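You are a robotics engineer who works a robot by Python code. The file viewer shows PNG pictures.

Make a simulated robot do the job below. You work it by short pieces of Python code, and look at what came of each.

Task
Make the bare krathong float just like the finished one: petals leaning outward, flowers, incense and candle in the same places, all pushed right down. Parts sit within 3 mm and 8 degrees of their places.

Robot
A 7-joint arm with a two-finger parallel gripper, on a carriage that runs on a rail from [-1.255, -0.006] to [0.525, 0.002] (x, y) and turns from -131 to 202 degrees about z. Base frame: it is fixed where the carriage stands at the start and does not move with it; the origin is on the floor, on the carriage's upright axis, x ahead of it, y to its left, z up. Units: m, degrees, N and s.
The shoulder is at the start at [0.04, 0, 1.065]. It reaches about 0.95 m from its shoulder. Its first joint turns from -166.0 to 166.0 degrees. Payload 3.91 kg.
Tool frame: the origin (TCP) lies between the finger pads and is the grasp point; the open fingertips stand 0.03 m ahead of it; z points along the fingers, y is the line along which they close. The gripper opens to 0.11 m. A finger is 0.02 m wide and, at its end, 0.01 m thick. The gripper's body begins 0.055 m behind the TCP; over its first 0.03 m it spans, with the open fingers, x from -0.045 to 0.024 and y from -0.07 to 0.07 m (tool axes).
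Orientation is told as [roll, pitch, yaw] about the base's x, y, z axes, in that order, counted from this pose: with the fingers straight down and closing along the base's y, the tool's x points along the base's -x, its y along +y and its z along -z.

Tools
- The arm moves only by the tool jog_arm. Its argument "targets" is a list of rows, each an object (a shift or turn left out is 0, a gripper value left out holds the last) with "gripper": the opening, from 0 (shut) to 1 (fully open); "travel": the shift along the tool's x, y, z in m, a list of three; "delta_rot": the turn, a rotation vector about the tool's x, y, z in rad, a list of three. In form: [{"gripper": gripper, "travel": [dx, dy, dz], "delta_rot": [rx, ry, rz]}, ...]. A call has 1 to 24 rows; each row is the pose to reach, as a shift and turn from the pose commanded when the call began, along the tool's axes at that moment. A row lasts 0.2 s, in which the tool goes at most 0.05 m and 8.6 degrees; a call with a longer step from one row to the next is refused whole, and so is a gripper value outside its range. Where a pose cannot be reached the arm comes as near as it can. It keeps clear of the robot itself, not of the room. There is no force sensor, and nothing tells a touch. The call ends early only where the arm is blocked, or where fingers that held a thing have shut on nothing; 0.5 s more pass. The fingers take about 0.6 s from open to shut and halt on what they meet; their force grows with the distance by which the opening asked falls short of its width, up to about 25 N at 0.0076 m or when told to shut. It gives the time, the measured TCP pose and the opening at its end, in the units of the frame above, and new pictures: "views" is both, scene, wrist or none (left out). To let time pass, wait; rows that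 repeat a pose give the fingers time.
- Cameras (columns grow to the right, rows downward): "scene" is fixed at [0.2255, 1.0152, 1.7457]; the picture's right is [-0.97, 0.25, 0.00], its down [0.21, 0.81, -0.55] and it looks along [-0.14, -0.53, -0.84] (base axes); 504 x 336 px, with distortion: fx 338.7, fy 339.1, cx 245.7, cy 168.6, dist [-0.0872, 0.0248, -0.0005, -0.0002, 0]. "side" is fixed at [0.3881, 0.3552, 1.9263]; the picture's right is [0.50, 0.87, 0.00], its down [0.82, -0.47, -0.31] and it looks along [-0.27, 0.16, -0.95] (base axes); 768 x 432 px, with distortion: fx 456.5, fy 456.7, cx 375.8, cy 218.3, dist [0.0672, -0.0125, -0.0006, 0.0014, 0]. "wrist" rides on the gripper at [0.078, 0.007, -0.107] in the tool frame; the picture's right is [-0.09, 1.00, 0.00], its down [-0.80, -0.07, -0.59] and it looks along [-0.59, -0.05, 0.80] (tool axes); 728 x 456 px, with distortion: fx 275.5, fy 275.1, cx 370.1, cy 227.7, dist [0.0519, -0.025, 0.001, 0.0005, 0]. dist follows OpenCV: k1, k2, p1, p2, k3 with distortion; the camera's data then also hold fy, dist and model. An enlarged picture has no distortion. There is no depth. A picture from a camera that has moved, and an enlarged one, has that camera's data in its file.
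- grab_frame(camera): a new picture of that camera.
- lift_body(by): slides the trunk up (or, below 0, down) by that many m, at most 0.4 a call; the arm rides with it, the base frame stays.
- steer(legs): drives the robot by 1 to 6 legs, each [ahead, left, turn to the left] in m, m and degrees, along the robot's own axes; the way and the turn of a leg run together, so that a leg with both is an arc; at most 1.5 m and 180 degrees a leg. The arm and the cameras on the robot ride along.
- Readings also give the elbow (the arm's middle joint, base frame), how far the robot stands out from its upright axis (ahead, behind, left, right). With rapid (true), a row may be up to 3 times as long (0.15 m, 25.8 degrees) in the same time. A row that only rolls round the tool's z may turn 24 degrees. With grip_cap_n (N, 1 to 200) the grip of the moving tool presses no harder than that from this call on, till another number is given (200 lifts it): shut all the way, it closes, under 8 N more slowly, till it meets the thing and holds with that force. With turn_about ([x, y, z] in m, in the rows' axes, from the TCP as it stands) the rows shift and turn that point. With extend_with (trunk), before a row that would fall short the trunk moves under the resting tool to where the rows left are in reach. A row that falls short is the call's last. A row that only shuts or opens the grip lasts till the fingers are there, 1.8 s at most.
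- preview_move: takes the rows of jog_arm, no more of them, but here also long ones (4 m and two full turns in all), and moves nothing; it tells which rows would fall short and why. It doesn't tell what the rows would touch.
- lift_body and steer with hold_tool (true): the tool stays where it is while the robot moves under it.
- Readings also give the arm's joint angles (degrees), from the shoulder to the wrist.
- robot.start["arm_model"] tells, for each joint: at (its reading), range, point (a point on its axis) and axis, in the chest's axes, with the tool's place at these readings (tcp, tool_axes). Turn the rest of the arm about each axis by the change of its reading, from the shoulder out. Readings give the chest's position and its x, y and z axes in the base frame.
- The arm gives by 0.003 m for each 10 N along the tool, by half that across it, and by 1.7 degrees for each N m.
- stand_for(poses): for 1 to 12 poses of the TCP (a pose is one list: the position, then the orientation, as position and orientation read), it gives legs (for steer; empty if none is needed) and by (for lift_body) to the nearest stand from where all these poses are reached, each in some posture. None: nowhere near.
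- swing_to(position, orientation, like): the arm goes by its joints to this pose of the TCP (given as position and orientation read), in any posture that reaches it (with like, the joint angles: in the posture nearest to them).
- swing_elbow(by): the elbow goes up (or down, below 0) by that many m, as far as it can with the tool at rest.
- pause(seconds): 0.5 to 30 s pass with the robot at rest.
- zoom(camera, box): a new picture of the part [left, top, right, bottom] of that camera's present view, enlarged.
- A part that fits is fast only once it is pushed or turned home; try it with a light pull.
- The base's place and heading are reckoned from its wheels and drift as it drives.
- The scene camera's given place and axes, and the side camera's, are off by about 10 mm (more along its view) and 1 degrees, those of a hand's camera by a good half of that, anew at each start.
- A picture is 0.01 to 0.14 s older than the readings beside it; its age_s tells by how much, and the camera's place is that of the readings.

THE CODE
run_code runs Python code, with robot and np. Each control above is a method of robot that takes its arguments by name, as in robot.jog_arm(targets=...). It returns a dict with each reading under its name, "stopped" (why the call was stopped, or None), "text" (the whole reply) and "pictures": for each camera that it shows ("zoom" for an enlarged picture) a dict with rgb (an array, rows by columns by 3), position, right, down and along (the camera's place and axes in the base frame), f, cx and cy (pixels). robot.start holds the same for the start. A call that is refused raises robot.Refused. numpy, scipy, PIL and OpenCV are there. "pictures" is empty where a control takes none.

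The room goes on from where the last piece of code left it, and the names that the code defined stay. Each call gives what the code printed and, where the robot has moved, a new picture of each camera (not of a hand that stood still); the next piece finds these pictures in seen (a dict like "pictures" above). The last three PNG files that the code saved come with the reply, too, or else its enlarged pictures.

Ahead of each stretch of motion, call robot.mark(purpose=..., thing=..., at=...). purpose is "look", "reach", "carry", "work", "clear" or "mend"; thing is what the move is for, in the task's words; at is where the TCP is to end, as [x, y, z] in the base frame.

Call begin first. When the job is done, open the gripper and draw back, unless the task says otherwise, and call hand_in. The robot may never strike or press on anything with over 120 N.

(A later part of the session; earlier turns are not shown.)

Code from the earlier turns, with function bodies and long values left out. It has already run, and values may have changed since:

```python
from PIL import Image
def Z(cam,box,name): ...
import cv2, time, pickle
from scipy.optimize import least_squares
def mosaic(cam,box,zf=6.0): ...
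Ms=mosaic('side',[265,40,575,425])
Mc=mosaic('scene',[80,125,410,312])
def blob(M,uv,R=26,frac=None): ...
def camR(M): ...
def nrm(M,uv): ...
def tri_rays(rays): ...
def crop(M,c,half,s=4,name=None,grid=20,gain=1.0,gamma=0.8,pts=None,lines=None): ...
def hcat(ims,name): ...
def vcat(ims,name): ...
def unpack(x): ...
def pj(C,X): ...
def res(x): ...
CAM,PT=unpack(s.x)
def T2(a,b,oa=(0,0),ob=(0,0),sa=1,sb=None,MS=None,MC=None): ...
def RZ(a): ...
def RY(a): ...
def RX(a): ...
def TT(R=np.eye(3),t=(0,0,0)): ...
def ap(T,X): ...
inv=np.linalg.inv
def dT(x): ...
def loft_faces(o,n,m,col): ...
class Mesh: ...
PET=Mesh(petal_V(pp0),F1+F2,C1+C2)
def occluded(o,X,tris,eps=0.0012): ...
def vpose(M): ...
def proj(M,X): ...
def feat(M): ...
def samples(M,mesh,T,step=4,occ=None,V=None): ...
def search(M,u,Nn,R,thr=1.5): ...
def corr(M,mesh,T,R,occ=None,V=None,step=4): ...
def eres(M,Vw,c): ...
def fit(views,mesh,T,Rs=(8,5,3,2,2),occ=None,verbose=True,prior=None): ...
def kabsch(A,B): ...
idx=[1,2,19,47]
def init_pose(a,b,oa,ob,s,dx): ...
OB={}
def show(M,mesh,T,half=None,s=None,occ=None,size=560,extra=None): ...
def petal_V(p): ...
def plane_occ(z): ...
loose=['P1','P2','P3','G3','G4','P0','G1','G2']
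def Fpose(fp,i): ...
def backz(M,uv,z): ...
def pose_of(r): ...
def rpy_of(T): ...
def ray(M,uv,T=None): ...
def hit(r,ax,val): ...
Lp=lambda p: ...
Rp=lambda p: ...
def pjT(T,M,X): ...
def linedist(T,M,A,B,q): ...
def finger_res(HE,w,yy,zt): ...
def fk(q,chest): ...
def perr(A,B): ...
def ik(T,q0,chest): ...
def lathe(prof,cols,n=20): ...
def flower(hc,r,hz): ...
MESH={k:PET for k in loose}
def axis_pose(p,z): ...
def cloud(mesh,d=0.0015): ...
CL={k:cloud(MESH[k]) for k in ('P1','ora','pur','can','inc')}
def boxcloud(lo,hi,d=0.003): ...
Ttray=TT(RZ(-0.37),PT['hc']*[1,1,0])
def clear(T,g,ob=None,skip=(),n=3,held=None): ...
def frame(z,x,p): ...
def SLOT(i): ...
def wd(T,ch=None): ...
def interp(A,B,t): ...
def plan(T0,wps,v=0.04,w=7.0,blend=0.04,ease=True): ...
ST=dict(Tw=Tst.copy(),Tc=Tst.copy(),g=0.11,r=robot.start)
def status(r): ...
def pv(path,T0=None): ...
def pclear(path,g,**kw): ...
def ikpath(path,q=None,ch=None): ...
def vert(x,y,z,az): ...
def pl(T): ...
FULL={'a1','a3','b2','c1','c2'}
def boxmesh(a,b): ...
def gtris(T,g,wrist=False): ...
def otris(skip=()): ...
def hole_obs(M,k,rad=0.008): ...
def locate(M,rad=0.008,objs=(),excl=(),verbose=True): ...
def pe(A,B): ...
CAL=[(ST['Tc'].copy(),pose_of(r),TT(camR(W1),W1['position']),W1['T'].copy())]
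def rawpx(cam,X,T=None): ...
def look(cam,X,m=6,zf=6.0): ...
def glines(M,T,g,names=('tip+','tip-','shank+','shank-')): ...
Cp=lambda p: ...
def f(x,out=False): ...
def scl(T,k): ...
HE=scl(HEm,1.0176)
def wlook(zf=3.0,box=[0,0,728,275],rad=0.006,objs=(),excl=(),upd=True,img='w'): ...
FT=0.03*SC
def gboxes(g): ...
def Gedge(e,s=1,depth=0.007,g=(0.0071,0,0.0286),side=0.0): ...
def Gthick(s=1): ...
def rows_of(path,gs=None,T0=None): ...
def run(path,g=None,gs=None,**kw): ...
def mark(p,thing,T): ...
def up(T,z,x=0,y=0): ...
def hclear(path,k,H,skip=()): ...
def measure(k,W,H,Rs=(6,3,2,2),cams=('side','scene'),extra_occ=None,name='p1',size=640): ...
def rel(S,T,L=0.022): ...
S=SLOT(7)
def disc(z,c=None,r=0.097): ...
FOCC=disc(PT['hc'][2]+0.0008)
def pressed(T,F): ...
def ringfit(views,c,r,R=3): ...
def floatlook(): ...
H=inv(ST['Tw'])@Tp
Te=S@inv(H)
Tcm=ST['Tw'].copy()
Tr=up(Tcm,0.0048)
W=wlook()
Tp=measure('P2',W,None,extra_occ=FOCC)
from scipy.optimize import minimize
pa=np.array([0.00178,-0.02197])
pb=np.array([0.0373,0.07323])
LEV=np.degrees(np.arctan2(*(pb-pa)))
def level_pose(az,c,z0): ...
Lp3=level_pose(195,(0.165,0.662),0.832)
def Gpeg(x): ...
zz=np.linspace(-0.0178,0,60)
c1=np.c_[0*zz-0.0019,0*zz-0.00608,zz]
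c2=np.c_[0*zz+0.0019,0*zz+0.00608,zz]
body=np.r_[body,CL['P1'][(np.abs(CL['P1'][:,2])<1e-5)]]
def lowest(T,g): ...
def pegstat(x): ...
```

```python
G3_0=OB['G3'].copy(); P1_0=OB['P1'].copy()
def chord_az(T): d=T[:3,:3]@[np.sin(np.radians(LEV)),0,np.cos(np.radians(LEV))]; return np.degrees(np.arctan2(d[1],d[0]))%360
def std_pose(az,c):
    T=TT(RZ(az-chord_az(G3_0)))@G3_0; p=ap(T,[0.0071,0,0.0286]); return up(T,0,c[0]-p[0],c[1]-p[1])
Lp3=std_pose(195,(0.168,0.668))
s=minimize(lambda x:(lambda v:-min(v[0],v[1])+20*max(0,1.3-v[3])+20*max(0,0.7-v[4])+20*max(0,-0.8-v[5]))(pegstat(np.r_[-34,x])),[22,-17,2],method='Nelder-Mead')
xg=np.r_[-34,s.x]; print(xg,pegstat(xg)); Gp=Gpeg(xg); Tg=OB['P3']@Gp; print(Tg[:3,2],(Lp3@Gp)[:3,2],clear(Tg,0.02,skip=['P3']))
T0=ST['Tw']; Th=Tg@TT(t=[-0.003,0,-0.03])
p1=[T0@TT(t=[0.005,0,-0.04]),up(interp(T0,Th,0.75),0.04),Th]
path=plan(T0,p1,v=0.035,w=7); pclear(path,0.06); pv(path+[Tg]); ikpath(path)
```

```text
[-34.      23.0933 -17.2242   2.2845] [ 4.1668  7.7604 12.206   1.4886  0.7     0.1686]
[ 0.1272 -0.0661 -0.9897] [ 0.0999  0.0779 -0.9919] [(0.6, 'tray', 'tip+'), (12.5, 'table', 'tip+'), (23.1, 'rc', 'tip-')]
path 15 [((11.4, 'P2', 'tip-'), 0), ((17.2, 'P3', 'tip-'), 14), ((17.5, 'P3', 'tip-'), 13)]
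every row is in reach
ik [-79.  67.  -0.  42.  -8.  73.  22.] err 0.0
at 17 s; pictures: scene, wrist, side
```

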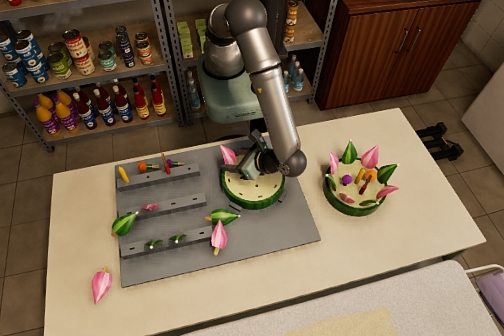

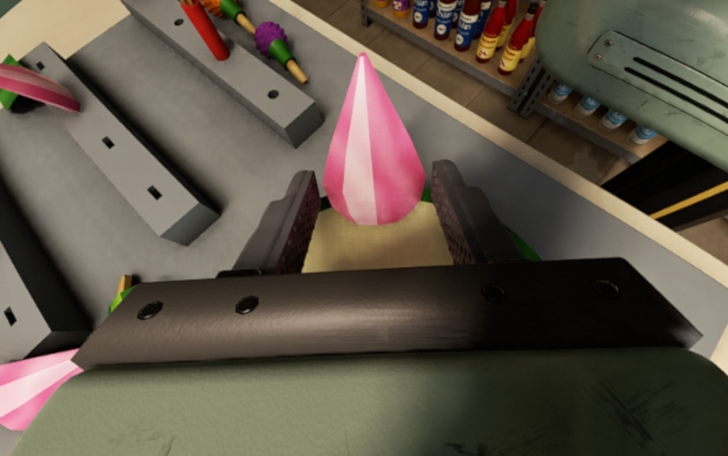

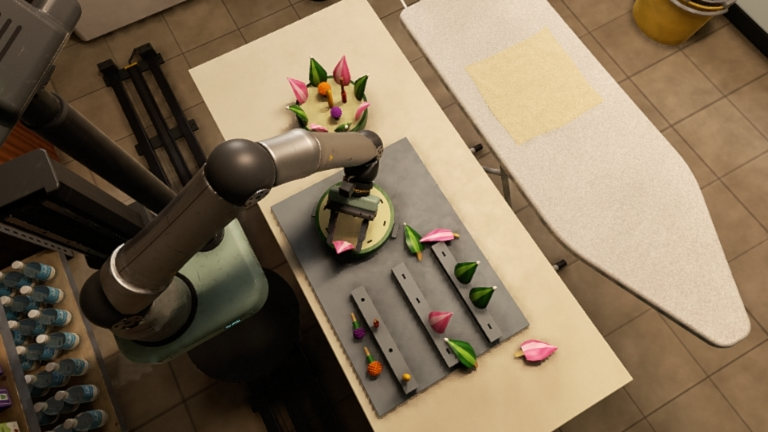

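```python
Tb=T0@TT(t=[0.005,0,-0.03]); mark('clear','pink petal',Tb); run(plan(T0,[Tb],v=0.016))
Th=Tg@TT(t=[-0.003,0,-0.022])
path=plan(ST['Tw'],[up(interp(Tb,Th,0.85),0.04),Th],v=0.035,w=7); pclear(path,0.04)
mark('reach','pink petal',Tg); run(path,g=0.022)
W=wlook(objs=['P3','G3']); W['k']=2
Tp=measure('P3',W,None); print(pe(Tg@inv(Gp),Tp))
C2=ST['vs'][1]; c=proj(C2,ap(ST['Tw'],[0,0,0.03])); crop(C2,c,80,6,'p2',gamma=0.6,lines=glines(C2,ST['Tw'],ST['g'],('tip+','tip-')))
```

```text
t 17.6 pos [0.0814, 0.4469, 0.9302] [0.3, 56.1, 135.0] gap 0.0587 q [-89.5, 48.9, 12.2, 90.7, -35.8, 94.5, -17.8] chest [-0.0001, -0.0014, 1.0668]  
   read-cmd deg [-0.35 -0.19  0.03] mm [ 1.35 -0.41  1.72]
path 14 [((6.9, 'P3', 'tip-'), 13), ((10.2, 'P3', 'tip-'), 12), ((21.9, 'P2', 'tip+'), 0)]
t 21.3 pos [0.2054, 0.6781, 0.8874] [-8.1, -0.3, 60.1] gap 0.0218 q [-76.2, 64.6, 5.8, 48.4, -13.8, 69.9, 23.7] chest [-0.0002, -0.0014, 1.0668]  
   read-cmd deg [-0.11  0.43  0.1 ] mm [1.23 0.02 0.7 ]
  holes {'c0': 0.6} {'P3': (266, 0.37)}
  seen-vs-expected rot(world) [-0.18  0.51  0.14] mm [-0.94 -1.32  1.9 ]
  fit [('side', 215, 0.17), ('scene', 0, None), ('wrist', 266, 0.32)]
rot(world) [-0.   -0.04  0.03] mm [-0.03 -0.    0.12]
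at 21 s; pictures: scene, wrist, side, p1.png, p2.png
```

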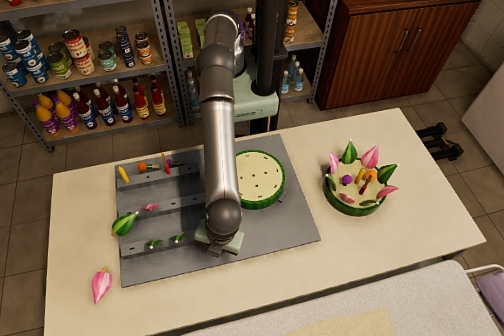

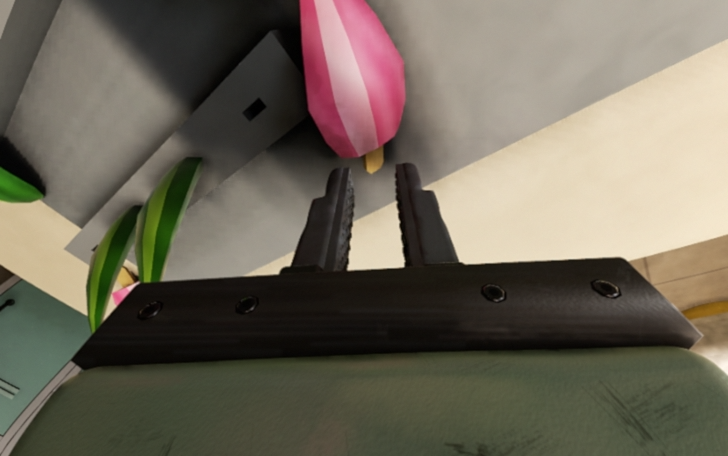

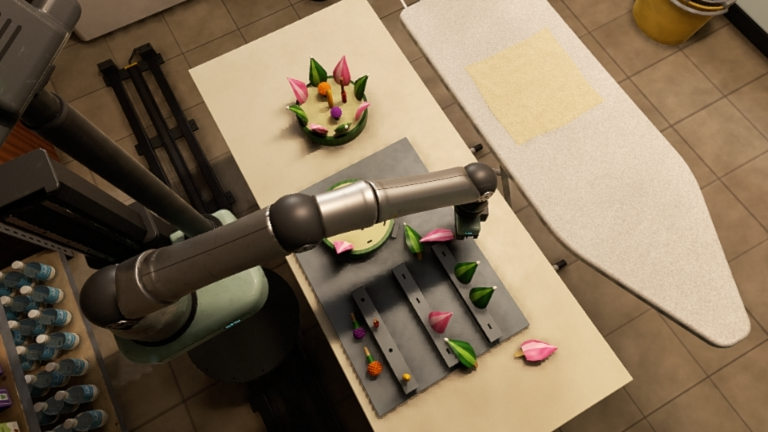

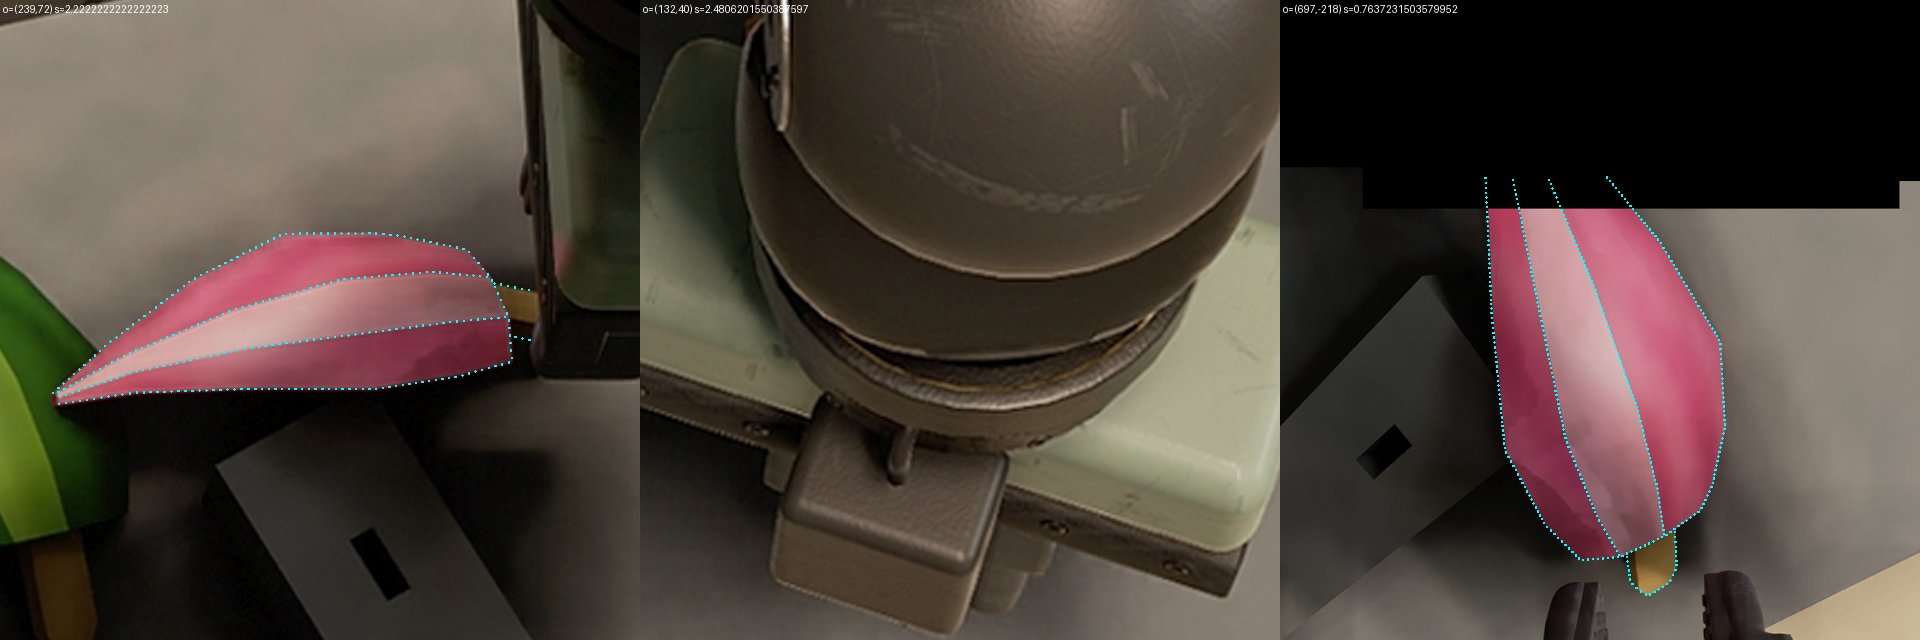

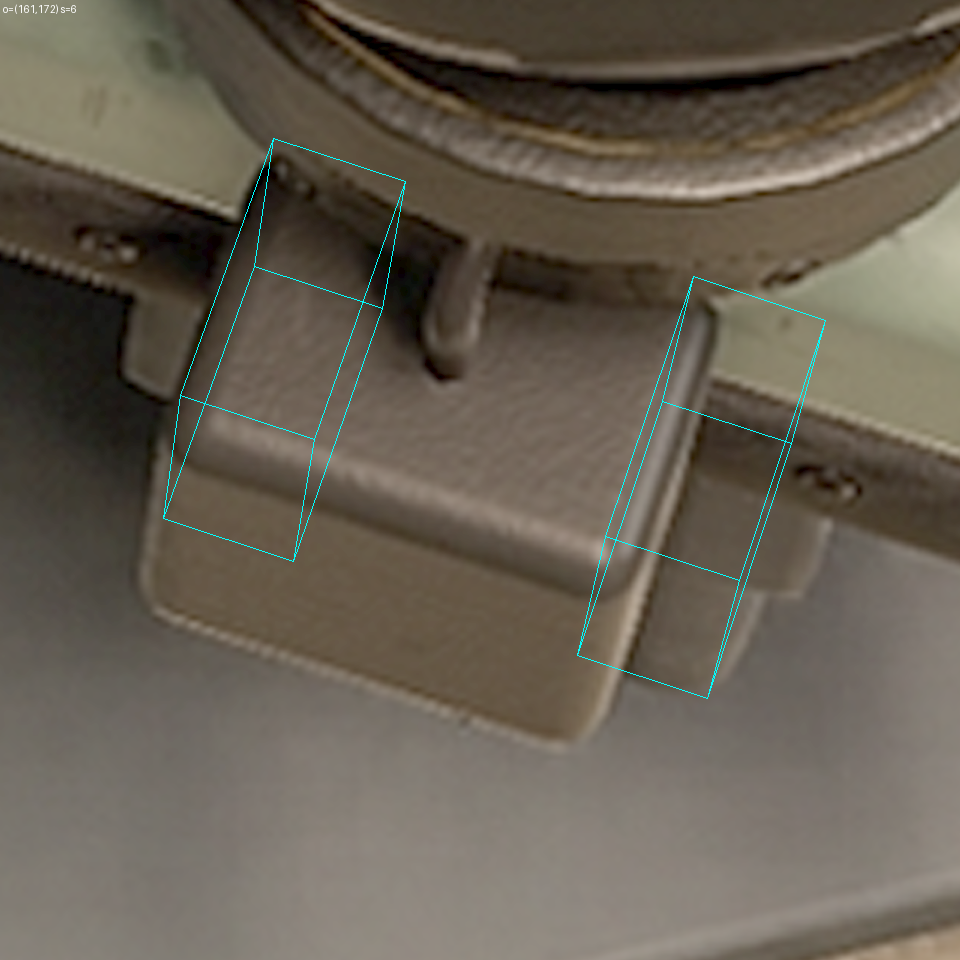

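```python
STAT={}
for k,y in (('ra',-0.0808),('rb',0.0304),('rc',0.1416)):
    x=np.array([0.157,y-0.0165,0.4116,y+0.0165]); mk=lambda x:boxmesh([x[0],x[1],0.8583],[x[2],x[3],0.8584])
    for R in(4,2):
        m=mk(x); cs=[corr(M,m,Ttray,R,np.concatenate([otris(['P2']),ap(TT(t=[0,0,0])@kabsch(PET.V[idx],[T2(p,np.array(q)-[880,0],(639,1569),(480,247),4)[0] for p,q in zip([(770,262),(688,170),(630,482),(112,798)],[(1237,673),(1324,630),(1100,483),(1032,100)])]),PET.V)[PET.tri]])) for M in (Ms,Mc)]
        x=least_squares(lambda x:np.concatenate([eres(M,ap(Ttray,mk(x).V),c) for M,c in zip((Ms,Mc),cs)]),x,loss='cauchy',f_scale=0.4,x_scale=0.001).x
    print(k,x); STAT[k]=(mk(x),Ttray)
def locate(M,rad=0.008,objs=None,excl=(),verbose=True,skip=()):
    items={k:(MESH[k],OB[k]) for k in (loose if objs is None else objs) if k not in skip}; items.update(STAT)
    for it,R in enumerate((12,6,3,2)):
        if it in(0,2): o={k:hole_obs(M,k,rad if it==0 else 0.002) for k in PT if k not in FULL and k not in excl}; o={k:v[1] for k,v in o.items() if v}
        cs={}
        if not(len(o)>=4 and it==0):
            for k,(m,T) in items.items():
                q=ap(inv(M['T'])@T,m.V)
                if q[:,2].min()<0.01: continue
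                oc=[gtris(M['T']@inv(HE),ST['g'],True),otris([k])]+([plane_occ(T[2,3]+0.001)] if(k in MESH and T[2,2]>0.95) else [])+[ap(t_,m_.V)[m_.tri] for j,(m_,t_) in STAT.items() if j!=k]+[FOCC]
                try: c=corr(M,m,T,R,np.concatenate(oc),step=8)
                except Exception: continue
                if len(c[0])>5: cs[k]=c
        T0=M['T'].copy()
        def f(x):
            M['T']=T0@dT(x); return np.concatenate([proj(M,PT[k])-v for k,v in o.items()]+[0.3*eres(M,ap(items[k][1],items[k][0].V),c) for k,c in cs.items()]+[x[:3]/0.02,x[3:]/0.01])
        s=least_squares(f,np.zeros(6),x_scale=0.001,loss='soft_l1',f_scale=1.0 if it else 3.0)
        s=least_squares(f,s.x,x_scale=0.001,loss='cauchy',f_scale=0.25 if it else 1); f(s.x)
    M['holes']=o
    if verbose: print('  holes',{k:round(float(np.linalg.norm(proj(M,PT[k])-v)),1) for k,v in o.items()},{k:(len(c[0]),round(float(np.median(np.abs(eres(M,ap(items[k][1],items[k][0].V),c)))),2)) for k,c in cs.items()})
    return M['T']
def wlook(skip=(),zf=3.0,box=[0,0,728,275],rad=0.006,objs=None,excl=(),upd=True):
    W=mosaic('wrist',box,zf=zf); W['T']=ST['Tw']@HE; locate(W,rad,objs,excl,skip=skip); Tw=W['T']@inv(HE); print('  seen-vs-expected',pe(ST['Tw'],Tw))
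    if upd: ST['Tw']=Tw; CAL.append((ST['Tc'].copy(),pose_of(ST['r']),TT(camR(W),W['position']),W['T'].copy()))
    W['k']=2; return W
t=time.time(); locate(W); print(time.time()-t,pe(ST['Tw'],W['T']@inv(HE))); ST['Tw']=W['T']@inv(HE)
Image.new('RGB',(8,8)).save('p1.png')
```

```text
ra [ 0.1567 -0.0971  0.4115 -0.0646]
rb [0.1567 0.0141 0.4115 0.0466]
rc [0.1565 0.1253 0.4115 0.1578]
  holes {'c0': 0.2} {'P3': (266, 0.32), 'G4': (46, 0.21), 'G1': (160, 0.53), 'G2': (84, 0.45), 'rb': (8, 0.1), 'rc': (78, 0.67)}
2.7104315757751465 rot(world) [-0.02 -0.16  0.09] mm [-0.19  0.04  0.02]
at 21 s; pictures: p1.png
```

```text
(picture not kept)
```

```python
Tg=OB['P3']@Gp
path=plan(ST['Tw'],[Tg@TT(t=[-0.001,0,-0.008]),Tg],v=0.010,blend=0.004)
run(path+[Tg,Tg],gs=[0.019]*(len(path)+1)+[0.0],grip_cap_n=15)
W=wlook(skip=['P3']); Tp=measure('P3',W,None,cams=('side',)); print(pe(Tg@inv(Gp),Tp)); print('lowest',lowest(ST['Tw'],ST['g']))
H=inv(ST['Tw'])@Tp; T0=ST['Tw']
Tl=Lp3@inv(H); print(lowest(Tl,0.016)); Tl=up(Tl,max(0.0003,0.8327-lowest(Tl,0.016)))
path=plan(T0,[up(interp(T0,Tl,0.12),0.008,-0.003,0.003),up(interp(T0,Tl,0.9),0.007),Tl],v=0.01,w=6,blend=0.004); hclear(path,'P3',H,skip=['tray']); pclear(path,0.012,skip=['P3']); ikpath(path); print(Tl[:3,3],wd(Tl,np.array([0,0,1.066])))
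```

```text
t 23.7 pos [0.2068, 0.6756, 0.8662] [-8.5, -0.9, 59.8] gap 0.0111 q [-76.4, 65.7, 5.3, 49.9, -14.2, 67.2, 24.8] chest [-0.0002, -0.0014, 1.0668]  
   read-cmd deg [0.07 0.21 0.24] mm [0.11 0.02 2.68]
  holes {} {'G4': (17, 0.22), 'G1': (130, 0.63), 'G2': (36, 0.52), 'rc': (68, 0.43)}
  seen-vs-expected rot(world) [-0.13 -0.09 -0.29] mm [-1.54  0.63  1.18]
  fit [('side', 200, 0.22), ('wrist', 300, 0.33)]
rot(world) [-1.58 -1.09  0.86] mm [-1.26  0.74 -0.08]
lowest 0.8344016855633251
0.8329329549766801
held 4G3 8G3 10G3 13G3 17rc 18rc 18rc 19rc 20rc 21rc 22rc
path 11 [((1.6, 'tray', 'tip-'), 10), ((4.6, 'tray', 'tip-'), 9), ((5.8, 'tray', 'tip+'), 0)]
ik [-78.  59.  -1.  64.  -5.  50.  78.] err 0.0
[0.2097 0.6722 0.8664] 0.667
at 24 s; pictures: scene, wrist, side, p1.png
```

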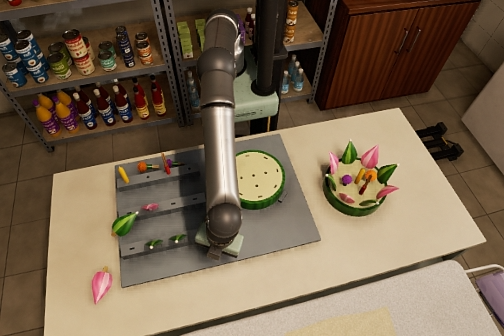

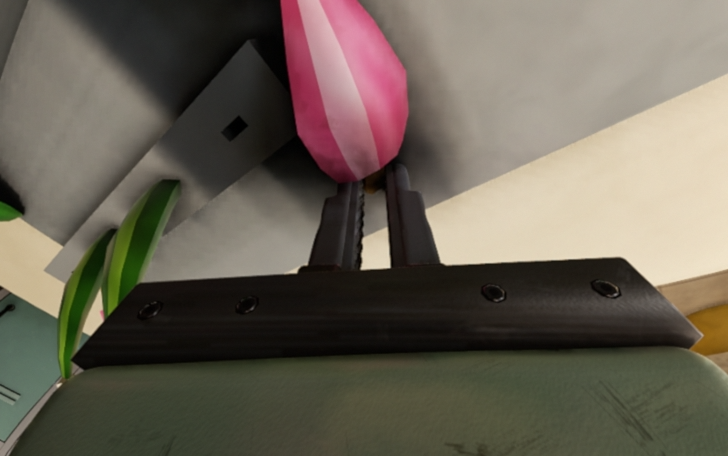

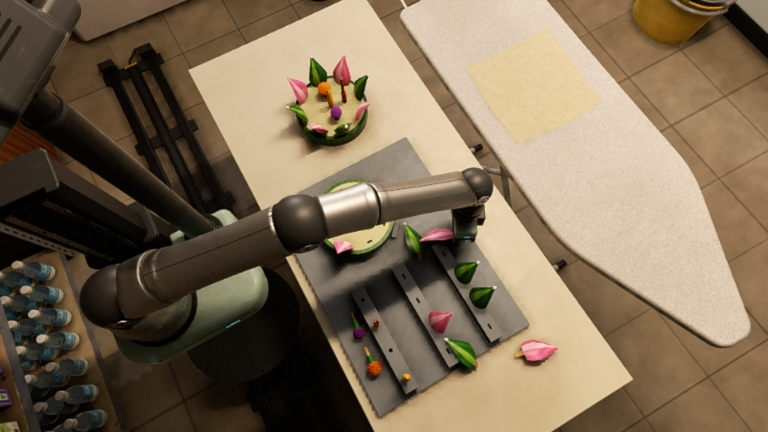

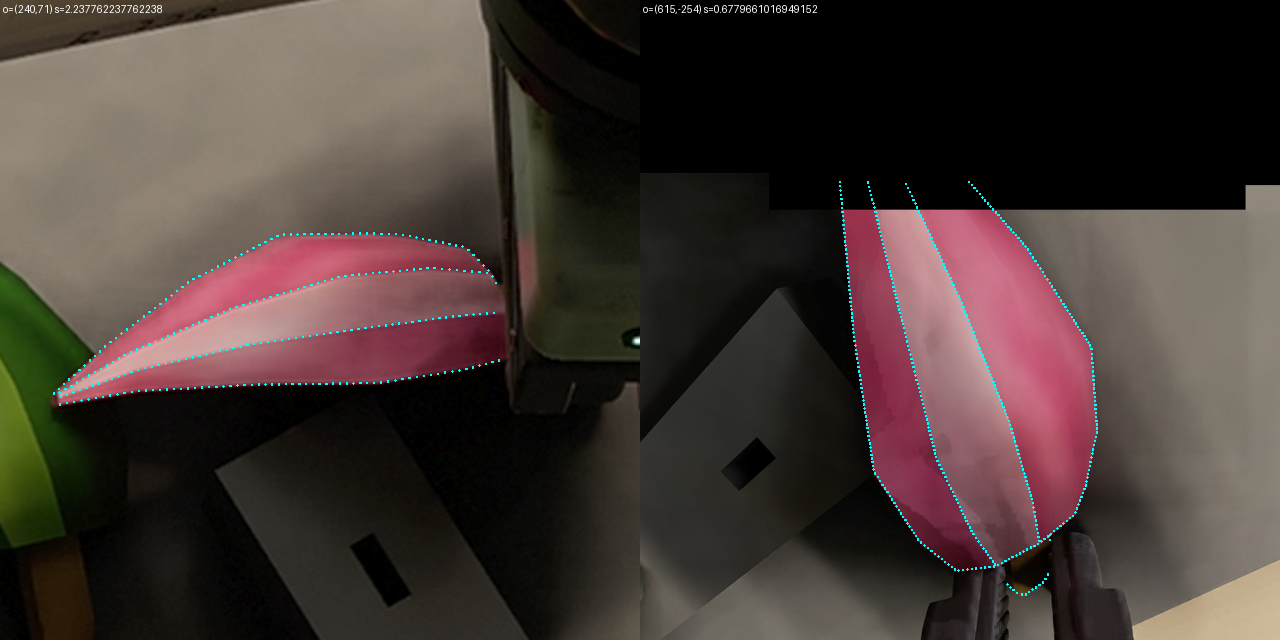

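```python
mark('carry','pink petal',Tl); run(path)
OB['P3']=ST['Tw']@H
W=wlook(skip=['P3']); Tp=measure('P3',W,H,Rs=(10,6,3,2)); print('slip',pe(ST['Tw']@H,Tp)); print('lowest',lowest(ST['Tw'],ST['g']))
def rollof(T): return np.degrees(np.arcsin(T[2,1]))
def lie(k):
    T=OB[k]; Vw=ap(T,PET.V); print(k,'roll',rollof(T).round(1),'az',chord_az(T).round(1),'centre',ap(T,[0.0071,0,0.0286]),'edges z',Vw[[18,22],2],'tip',Vw[45:54,2].min().round(4),'peg',Vw[54:,2].min().round(4))
lie('P3')
```

```text
t 26.3 pos [0.2077, 0.6641, 0.8696] [6.5, -6.6, 2.5] gap 0.0033 q [-79.6, 56.6, -4.5, 68.0, -1.2, 47.4, 75.2] chest [-0.0002, -0.0022, 1.067]  
   read-cmd deg [-0.04  0.19  0.38] mm [ 0.94 -0.63  6.77]
  holes {} {'G3': (78, 0.19)}
  seen-vs-expected rot(world) [ 1.84 -0.3   0.15] mm [ 5.33 -7.02 -3.67]
  fit [('side', 0, None), ('scene', 10, 0.9), ('wrist', 51, 1.25)]
slip rot(world) [-11.84   7.19   3.37] mm [-2.69  1.2   1.54]
lowest 0.8299033139821802
P3 roll 35.4 az 197.9 centre [0.1717 0.6621 0.847 ] edges z [0.8623 0.8318] tip 0.8443 peg 0.8275
at 26 s; pictures: scene, wrist, side, p1.png
```

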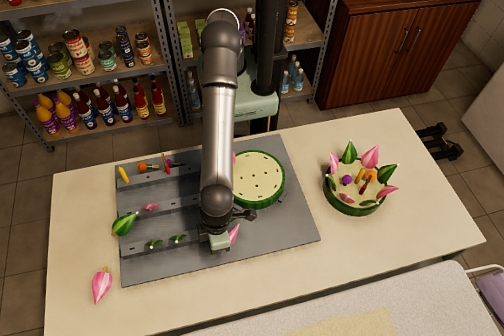

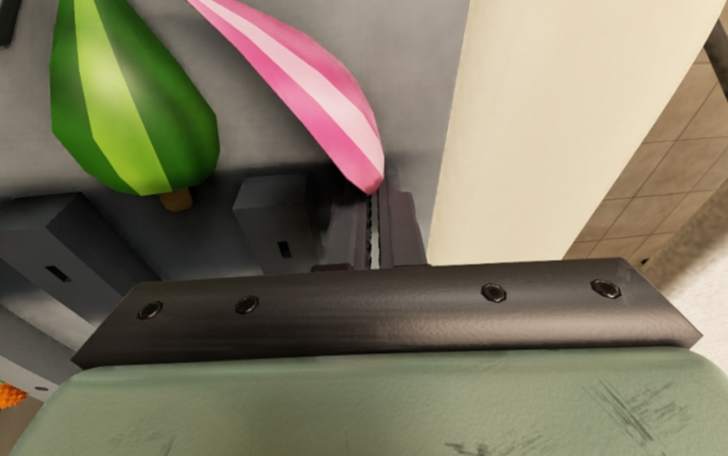

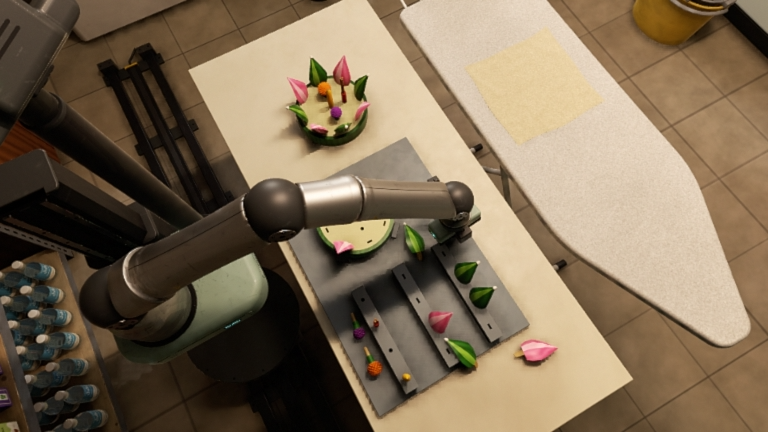

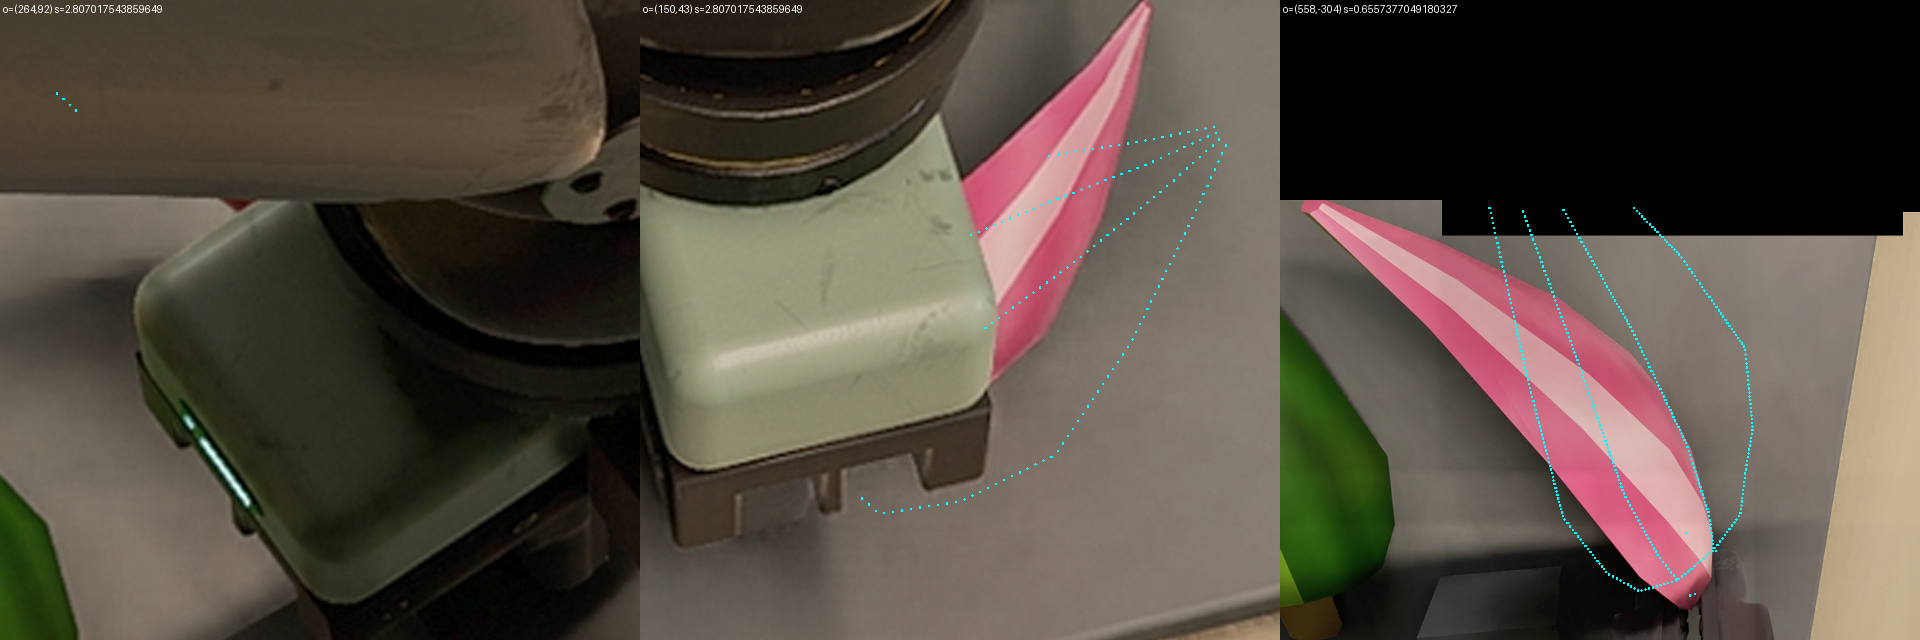

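```python
Tcm=Tl.copy(); CAL.pop(); ST['Tw']=up(Tl,0.005); W['T']=ST['Tw']@HE
OB['P3']=ST['Tw']@H@TT(RZ(54)); print((inv(ST['Tw'])@OB['P3'])[:3,:3])
locate(W,skip=['P3']); ST['Tw']=W['T']@inv(HE); print(pe(Tcm,ST['Tw']))
H2=H@TT(RZ(54)); Tp=measure('P3',W,H2,Rs=(20,14,10,6,3,2),cams=('scene',)); print('slip',pe(ST['Tw']@H2,Tp)); print('lowest',lowest(ST['Tw'],ST['g'])); lie('P3')
```

```text
[[-0.008  -0.4013  0.9159]
 [-1.     -0.0007 -0.0091]
 [ 0.0043 -0.9159 -0.4013]]
  holes {'c0': 1.1} {'G3': (379, 0.11), 'rb': (7, 0.1), 'rc': (13, 0.7)}
rot(world) [ 0.77 -0.13  0.31] mm [ 1.64 -2.25  4.94]
  fit [('scene', 49, 0.89), ('wrist', 146, 1.59)]
slip rot(world) [ 3.54  2.05 -0.21] mm [ 1.99 -0.16  0.2 ]
lowest 0.8386862353049668
P3 roll 68.6 az 207.2 centre [0.1738 0.6618 0.8551] edges z [0.8795 0.8306] tip 0.8625 peg 0.8356
at 26 s; pictures: p1.png
```

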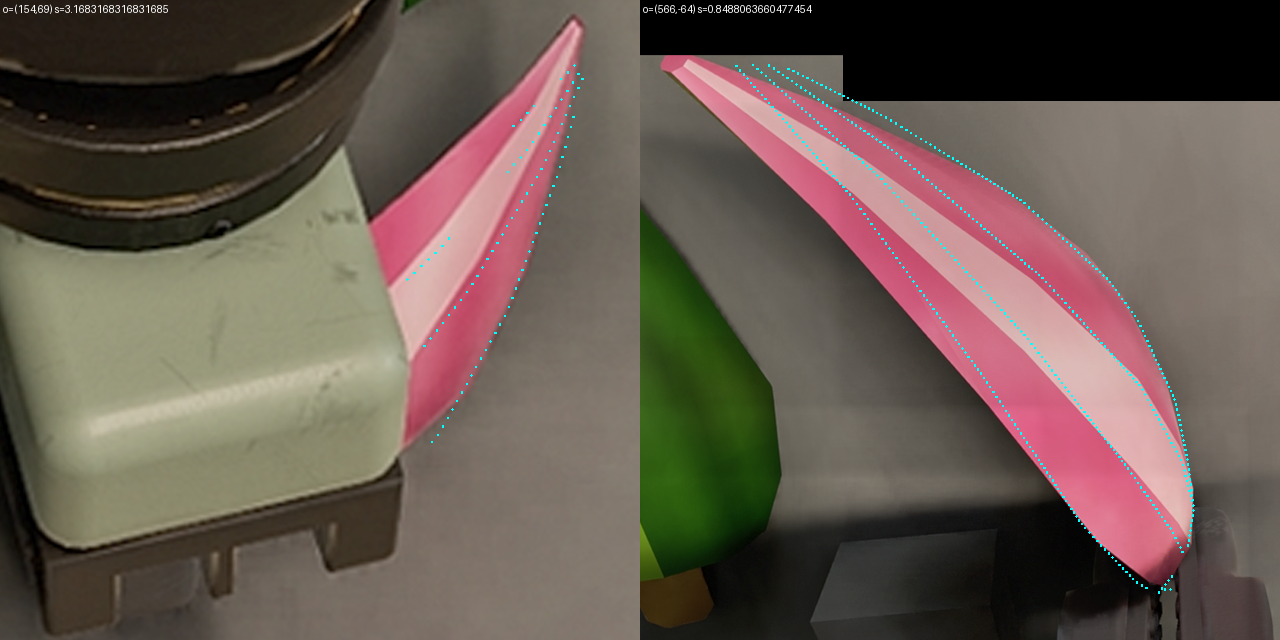

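```python
Cs=ST['vs'][0]
Sg=look('side',ap(OB['G3'],PET.V)); Tg3=fit([Sg],PET,OB['G3'],Rs=(3,2,2)); print('G3',pe(OB['G3'],Tg3))
def kpfit(T,kps):
    s=least_squares(lambda x:np.concatenate([proj(M,ap(T@dT(x),X))-q for M,X,q in kps]+[x[:3],x[3:]*30]),np.zeros(6),x_scale=[.01]*3+[.0005]*3,loss='soft_l1',f_scale=3); print(s.fun[:-6].round(1)); return T@dT(s.x)
TIP=np.array([0.0364,0,0.0732])
wq=lambda p:(np.array(p)-[640,0])/0.8488+[566,-64]
OB['P3']=kpfit(Tp,[(W,TIP,wq((675,63))),(W,PET.V[19],wq((1025,350))),(W,PET.V[20],wq((1040,282))),(W,PET.V[2],wq((1190,538))),(W,PET.V[0],wq((1160,587))),(W,PET.V[27],wq((828,218))),(Cs,TIP,np.array((577,19))/3.168+[154,69])])
Tp=measure('P3',W,None,Rs=(6,3,2,2),cams=('scene',)); lie('P3'); H=inv(ST['Tw'])@Tp; print(H)
crop(W,(1140,430),(1140,430),0.8,'p2',gamma=0.6,lines=[proj(W,ap(T,m.V[[4,5,6,7,4]])) for m,T in (STAT['rb'],STAT['rc'])])
```

```text
fit [('side', 221, 0.15)]
G3 rot(world) [-0.21 -0.51 -0.12] mm [ 0.37 -0.67  3.2 ]
[ -2.1   0.1   1.   -2.2  42.1  66.9   0.5  -8.5 -44.5   1.3   0.   -0.   -7.6   6.6]
  fit [('scene', 26, 0.73), ('wrist', 152, 1.61)]
P3 roll 64.3 az 220.0 centre [0.1634 0.6534 0.8678] edges z [0.8915 0.8441] tip 0.8439 peg 0.8748
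[[-0.3014  0.2458  0.9213  0.0245]
 [-0.9512 -0.1442 -0.2727  0.0003]
 [ 0.0659 -0.9585  0.2773 -0.0121]
 [ 0.      0.      0.      1.    ]]
at 26 s; pictures: p1.png, p2.png
```

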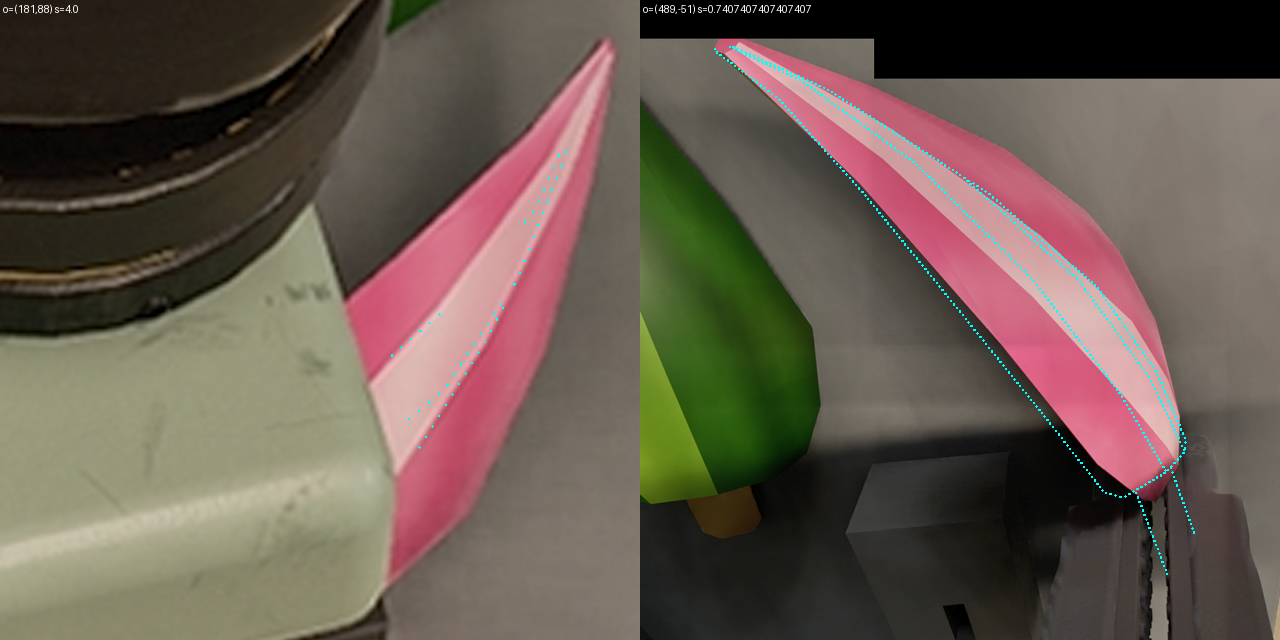

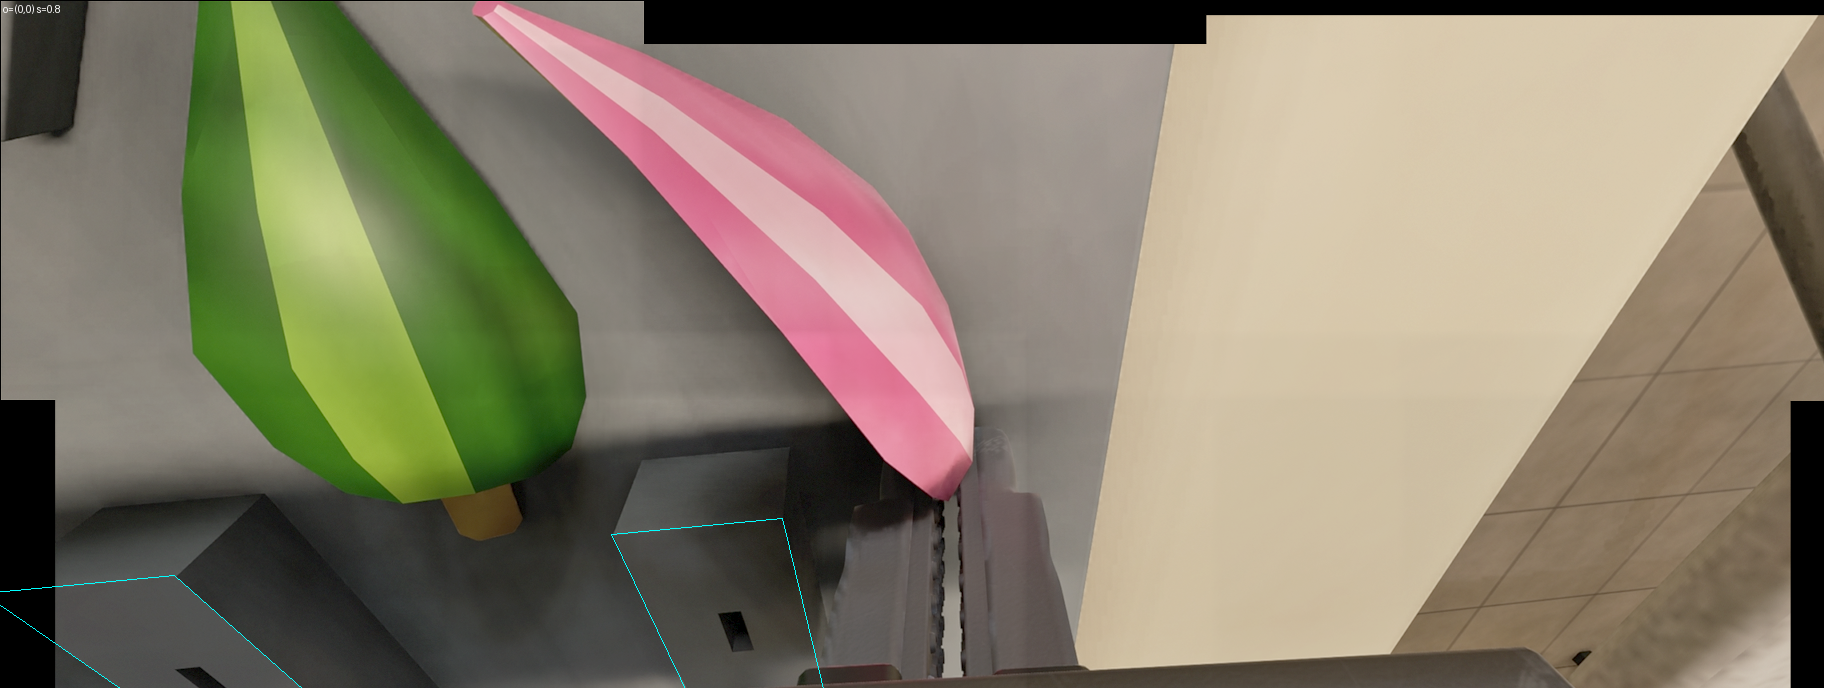

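```python
wq=lambda p:np.array(p)/0.8
OB['P3']=kpfit(ST['Tw']@H2,[(W,TIP,wq((485,10))),(W,PET.V[18],wq((885,461))),(W,PET.V[28],wq((818,280))),(W,PET.V[29],wq((825,215))),(W,PET.V[20],wq((922,305))),(W,PET.V[36],wq((630,158))),(Cs,TIP,np.array((577,19))/3.168+[154,69])])
Tp=measure('P3',W,None,Rs=(6,3,2,2),cams=('scene',)); lie('P3'); H=inv(ST['Tw'])@Tp; print(H); print(ap(H,PET.V[54:])*1000)
Tact=ST['Tw'].copy()
def chord_dir(T): return T[:3,:3]@[np.sin(np.radians(LEV)),0,np.cos(np.radians(LEV))]
for rl in (35,45,55,65):
  for pit in (0,10):
    Tq=TT(RZ(187)@RY(-pit)@RX(rl)@RY(90-LEV)); Vw=ap(Tq,PET.V); Tq=up(Tq,0.8325-Vw[:,2].min(),0.150-Vw[22,0],0.694-Vw[22,1]); Th_=Tq@inv(H)
    print(rl,pit,Th_[:3,3],Th_[:3,2].round(2),clear(Th_,0.012,skip=['P3']),ap(Tq,TIP),wd(Th_,np.array([0,0,1.066])))
```

```text
[ 0.7 -0.9  1.6 -1.2 -1.2  2.1 -0.7 -1.4  0.3  0.9 -0.6  0.9  0.   1. ]
  fit [('scene', 67, 0.27), ('wrist', 413, 0.27)]
P3 roll 64.0 az 209.4 centre [0.1709 0.661  0.8605] edges z [0.8841 0.8368] tip 0.8752 peg 0.8357
[[-0.032  -0.5331  0.8455  0.0179]
 [-0.9994  0.0262 -0.0214 -0.0003]
 [-0.0108 -0.8457 -0.5336  0.0205]
 [ 0.      0.      0.      1.    ]]
[[-2.6249 -1.5292 29.2991]
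 [-2.5107  2.0341 29.3375]
 [ 1.1967  1.852  35.2189]
 [ 1.0825 -1.7113 35.1806]
 [-0.5208 -1.6606 24.8953]
 [-0.3995  2.1251 24.936 ]
 [ 6.079   1.807  35.2133]
 [ 5.9576 -1.9788 35.1726]
 [14.5576 -2.0415 15.3786]
 [14.6789  1.7443 15.4193]
 [21.1574  1.4261 25.6967]
 [21.036  -2.3597 25.6559]]
35 0 [0.1884 0.6518 0.8587] [ 0.43  0.65 -0.63] [(-3.5, 'tray', 'tip-'), (-2.4, 'G3', 'body'), (5.7, 'float', 'body')] [0.1018 0.6595 0.8379] 0.528
35 10 [0.1924 0.6523 0.8585] [ 0.31  0.63 -0.71] [(-4.7, 'tray', 'tip-'), (0.3, 'G3', 'body'), (4.6, 'table', 'tip-')] [0.1035 0.6597 0.8527] 0.533
45 0 [0.1878 0.657  0.8664] [ 0.44  0.53 -0.72] [(0.4, 'tray', 'tip-'), (11.9, 'table', 'tip-'), (16.1, 'rc', 'tip-')] [0.1016 0.6609 0.8427] 0.553
45 10 [0.1931 0.6576 0.8626] [ 0.31  0.51 -0.8 ] [(-2.4, 'tray', 'tip-'), (8.4, 'table', 'tip-'), (14.6, 'rc', 'tip-')] [0.1042 0.6612 0.854 ] 0.561
55 0 [0.187  0.6635 0.8731] [ 0.46  0.4  -0.79] [(5.3, 'tray', 'tip-'), (17.3, 'table', 'tip-'), (18.4, 'rc', 'tip-')] [0.1014 0.663  0.8473] 0.585
55 10 [0.1935 0.6643 0.8688] [ 0.31  0.38 -0.87] [(1.3, 'tray', 'tip-'), (13.3, 'table', 'tip-'), (16.0, 'rc', 'shank-')] [0.1047 0.6634 0.8581] 0.593
65 0 [0.1861 0.671  0.8785] [ 0.48  0.26 -0.84] [(10.6, 'tray', 'tip-'), (22.0, 'rc', 'tip-'), (22.6, 'table', 'tip-')] [0.101  0.666  0.8513] 0.62
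65 10 [0.1935 0.6719 0.8738] [ 0.32  0.24 -0.92] [(6.3, 'tray', 'tip-'), (18.1, 'table', 'tip-'), (19.7, 'rc', 'shank-')] [0.105  0.6664 0.8618] 0.629
at 26 s; pictures: p1.png
```

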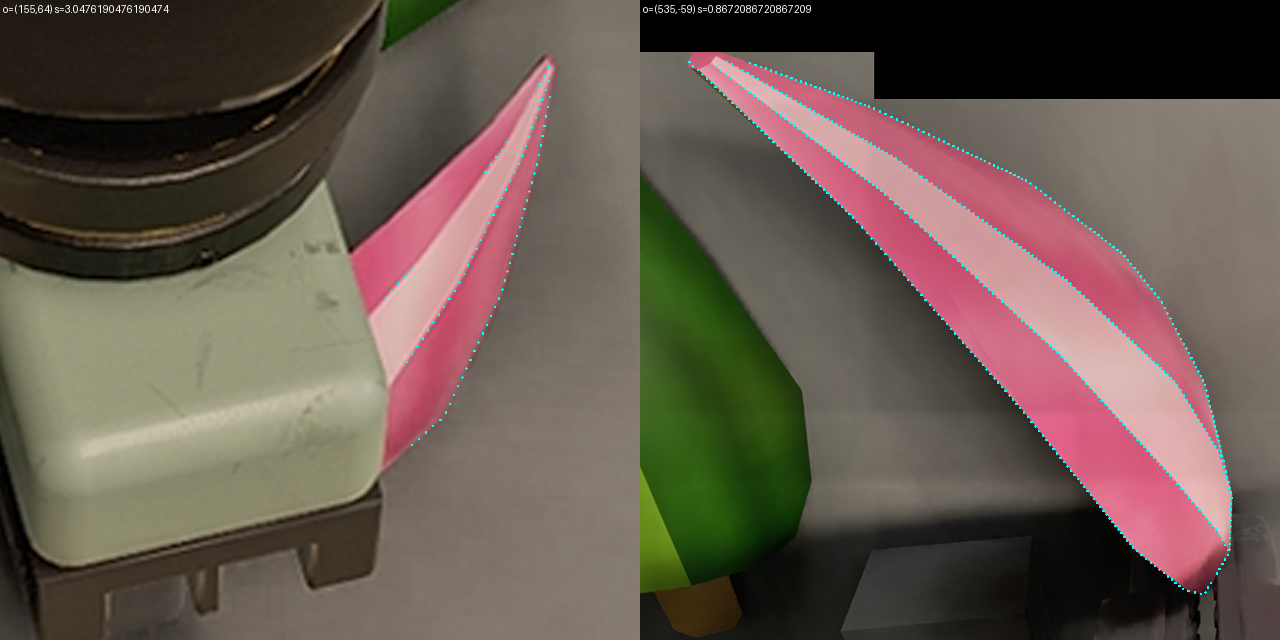

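```python
ST['Tw']=Tcm.copy()
Tq=TT(RZ(190)@RY(-4)@RX(55)@RY(90-LEV)); Vw=ap(Tq,PET.V); Tq=up(Tq,0.8335-Vw[:,2].min(),0.155-Vw[22,0],0.694-Vw[22,1]); Tl=Tq@inv(H)
path=plan(ST['Tw'],[up(Tact,0.005),up(interp(Tact,Tl,0.9),0.004),Tl],v=0.01,w=6,blend=0.003); pclear(path[1:],0.004,skip=['P3']); print([round(ap(T@H,PET.V)[:,2].min(),4) for T in path])
mark('mend','pink petal',Tl); run(path); OB['P3']=ST['Tw']@H
W=wlook(skip=['P3']); Tp=measure('P3',W,H,cams=('scene',)); lie('P3'); print(ap(Tp,PET.V)[:,2].min(),lowest(ST['Tw'],0.016))
```

```text
path 7 [((6.5, 'tray', 'tip-'), 6), ((8.8, 'tray', 'tip-'), 5), ((9.7, 'tray', 'tip-'), 4)]
[np.float64(0.8316), np.float64(0.8362), np.float64(0.8357), np.float64(0.8354), np.float64(0.8355), np.float64(0.836), np.float64(0.8355), np.float64(0.8335)]
t 28.7 pos [0.1946, 0.6576, 0.8685] [33.2, -11.5, -25.0] gap 0.0031 q [-101.4, 53.1, -28.3, 90.0, 1.5, 12.7, 109.2] chest [-0.0001, -0.0014, 1.0668]  
   read-cmd deg [ 0.   -0.18 -0.05] mm [ 1.03 -0.69  0.39]
  holes {} {'G3': (200, 0.15)}
  seen-vs-expected rot(world) [ 1.08  0.92 -0.27] mm [ 3.26 -1.92 -1.99]
  fit [('scene', 180, 0.75), ('wrist', 390, 0.29)]
P3 roll 52.3 az 188.5 centre [0.1622 0.6792 0.8533] edges z [0.8741 0.8325] tip 0.8483 peg 0.8386
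0.8322117947129276 0.8331971253359317
at 29 s; pictures: scene, wrist, side, p1.png
```

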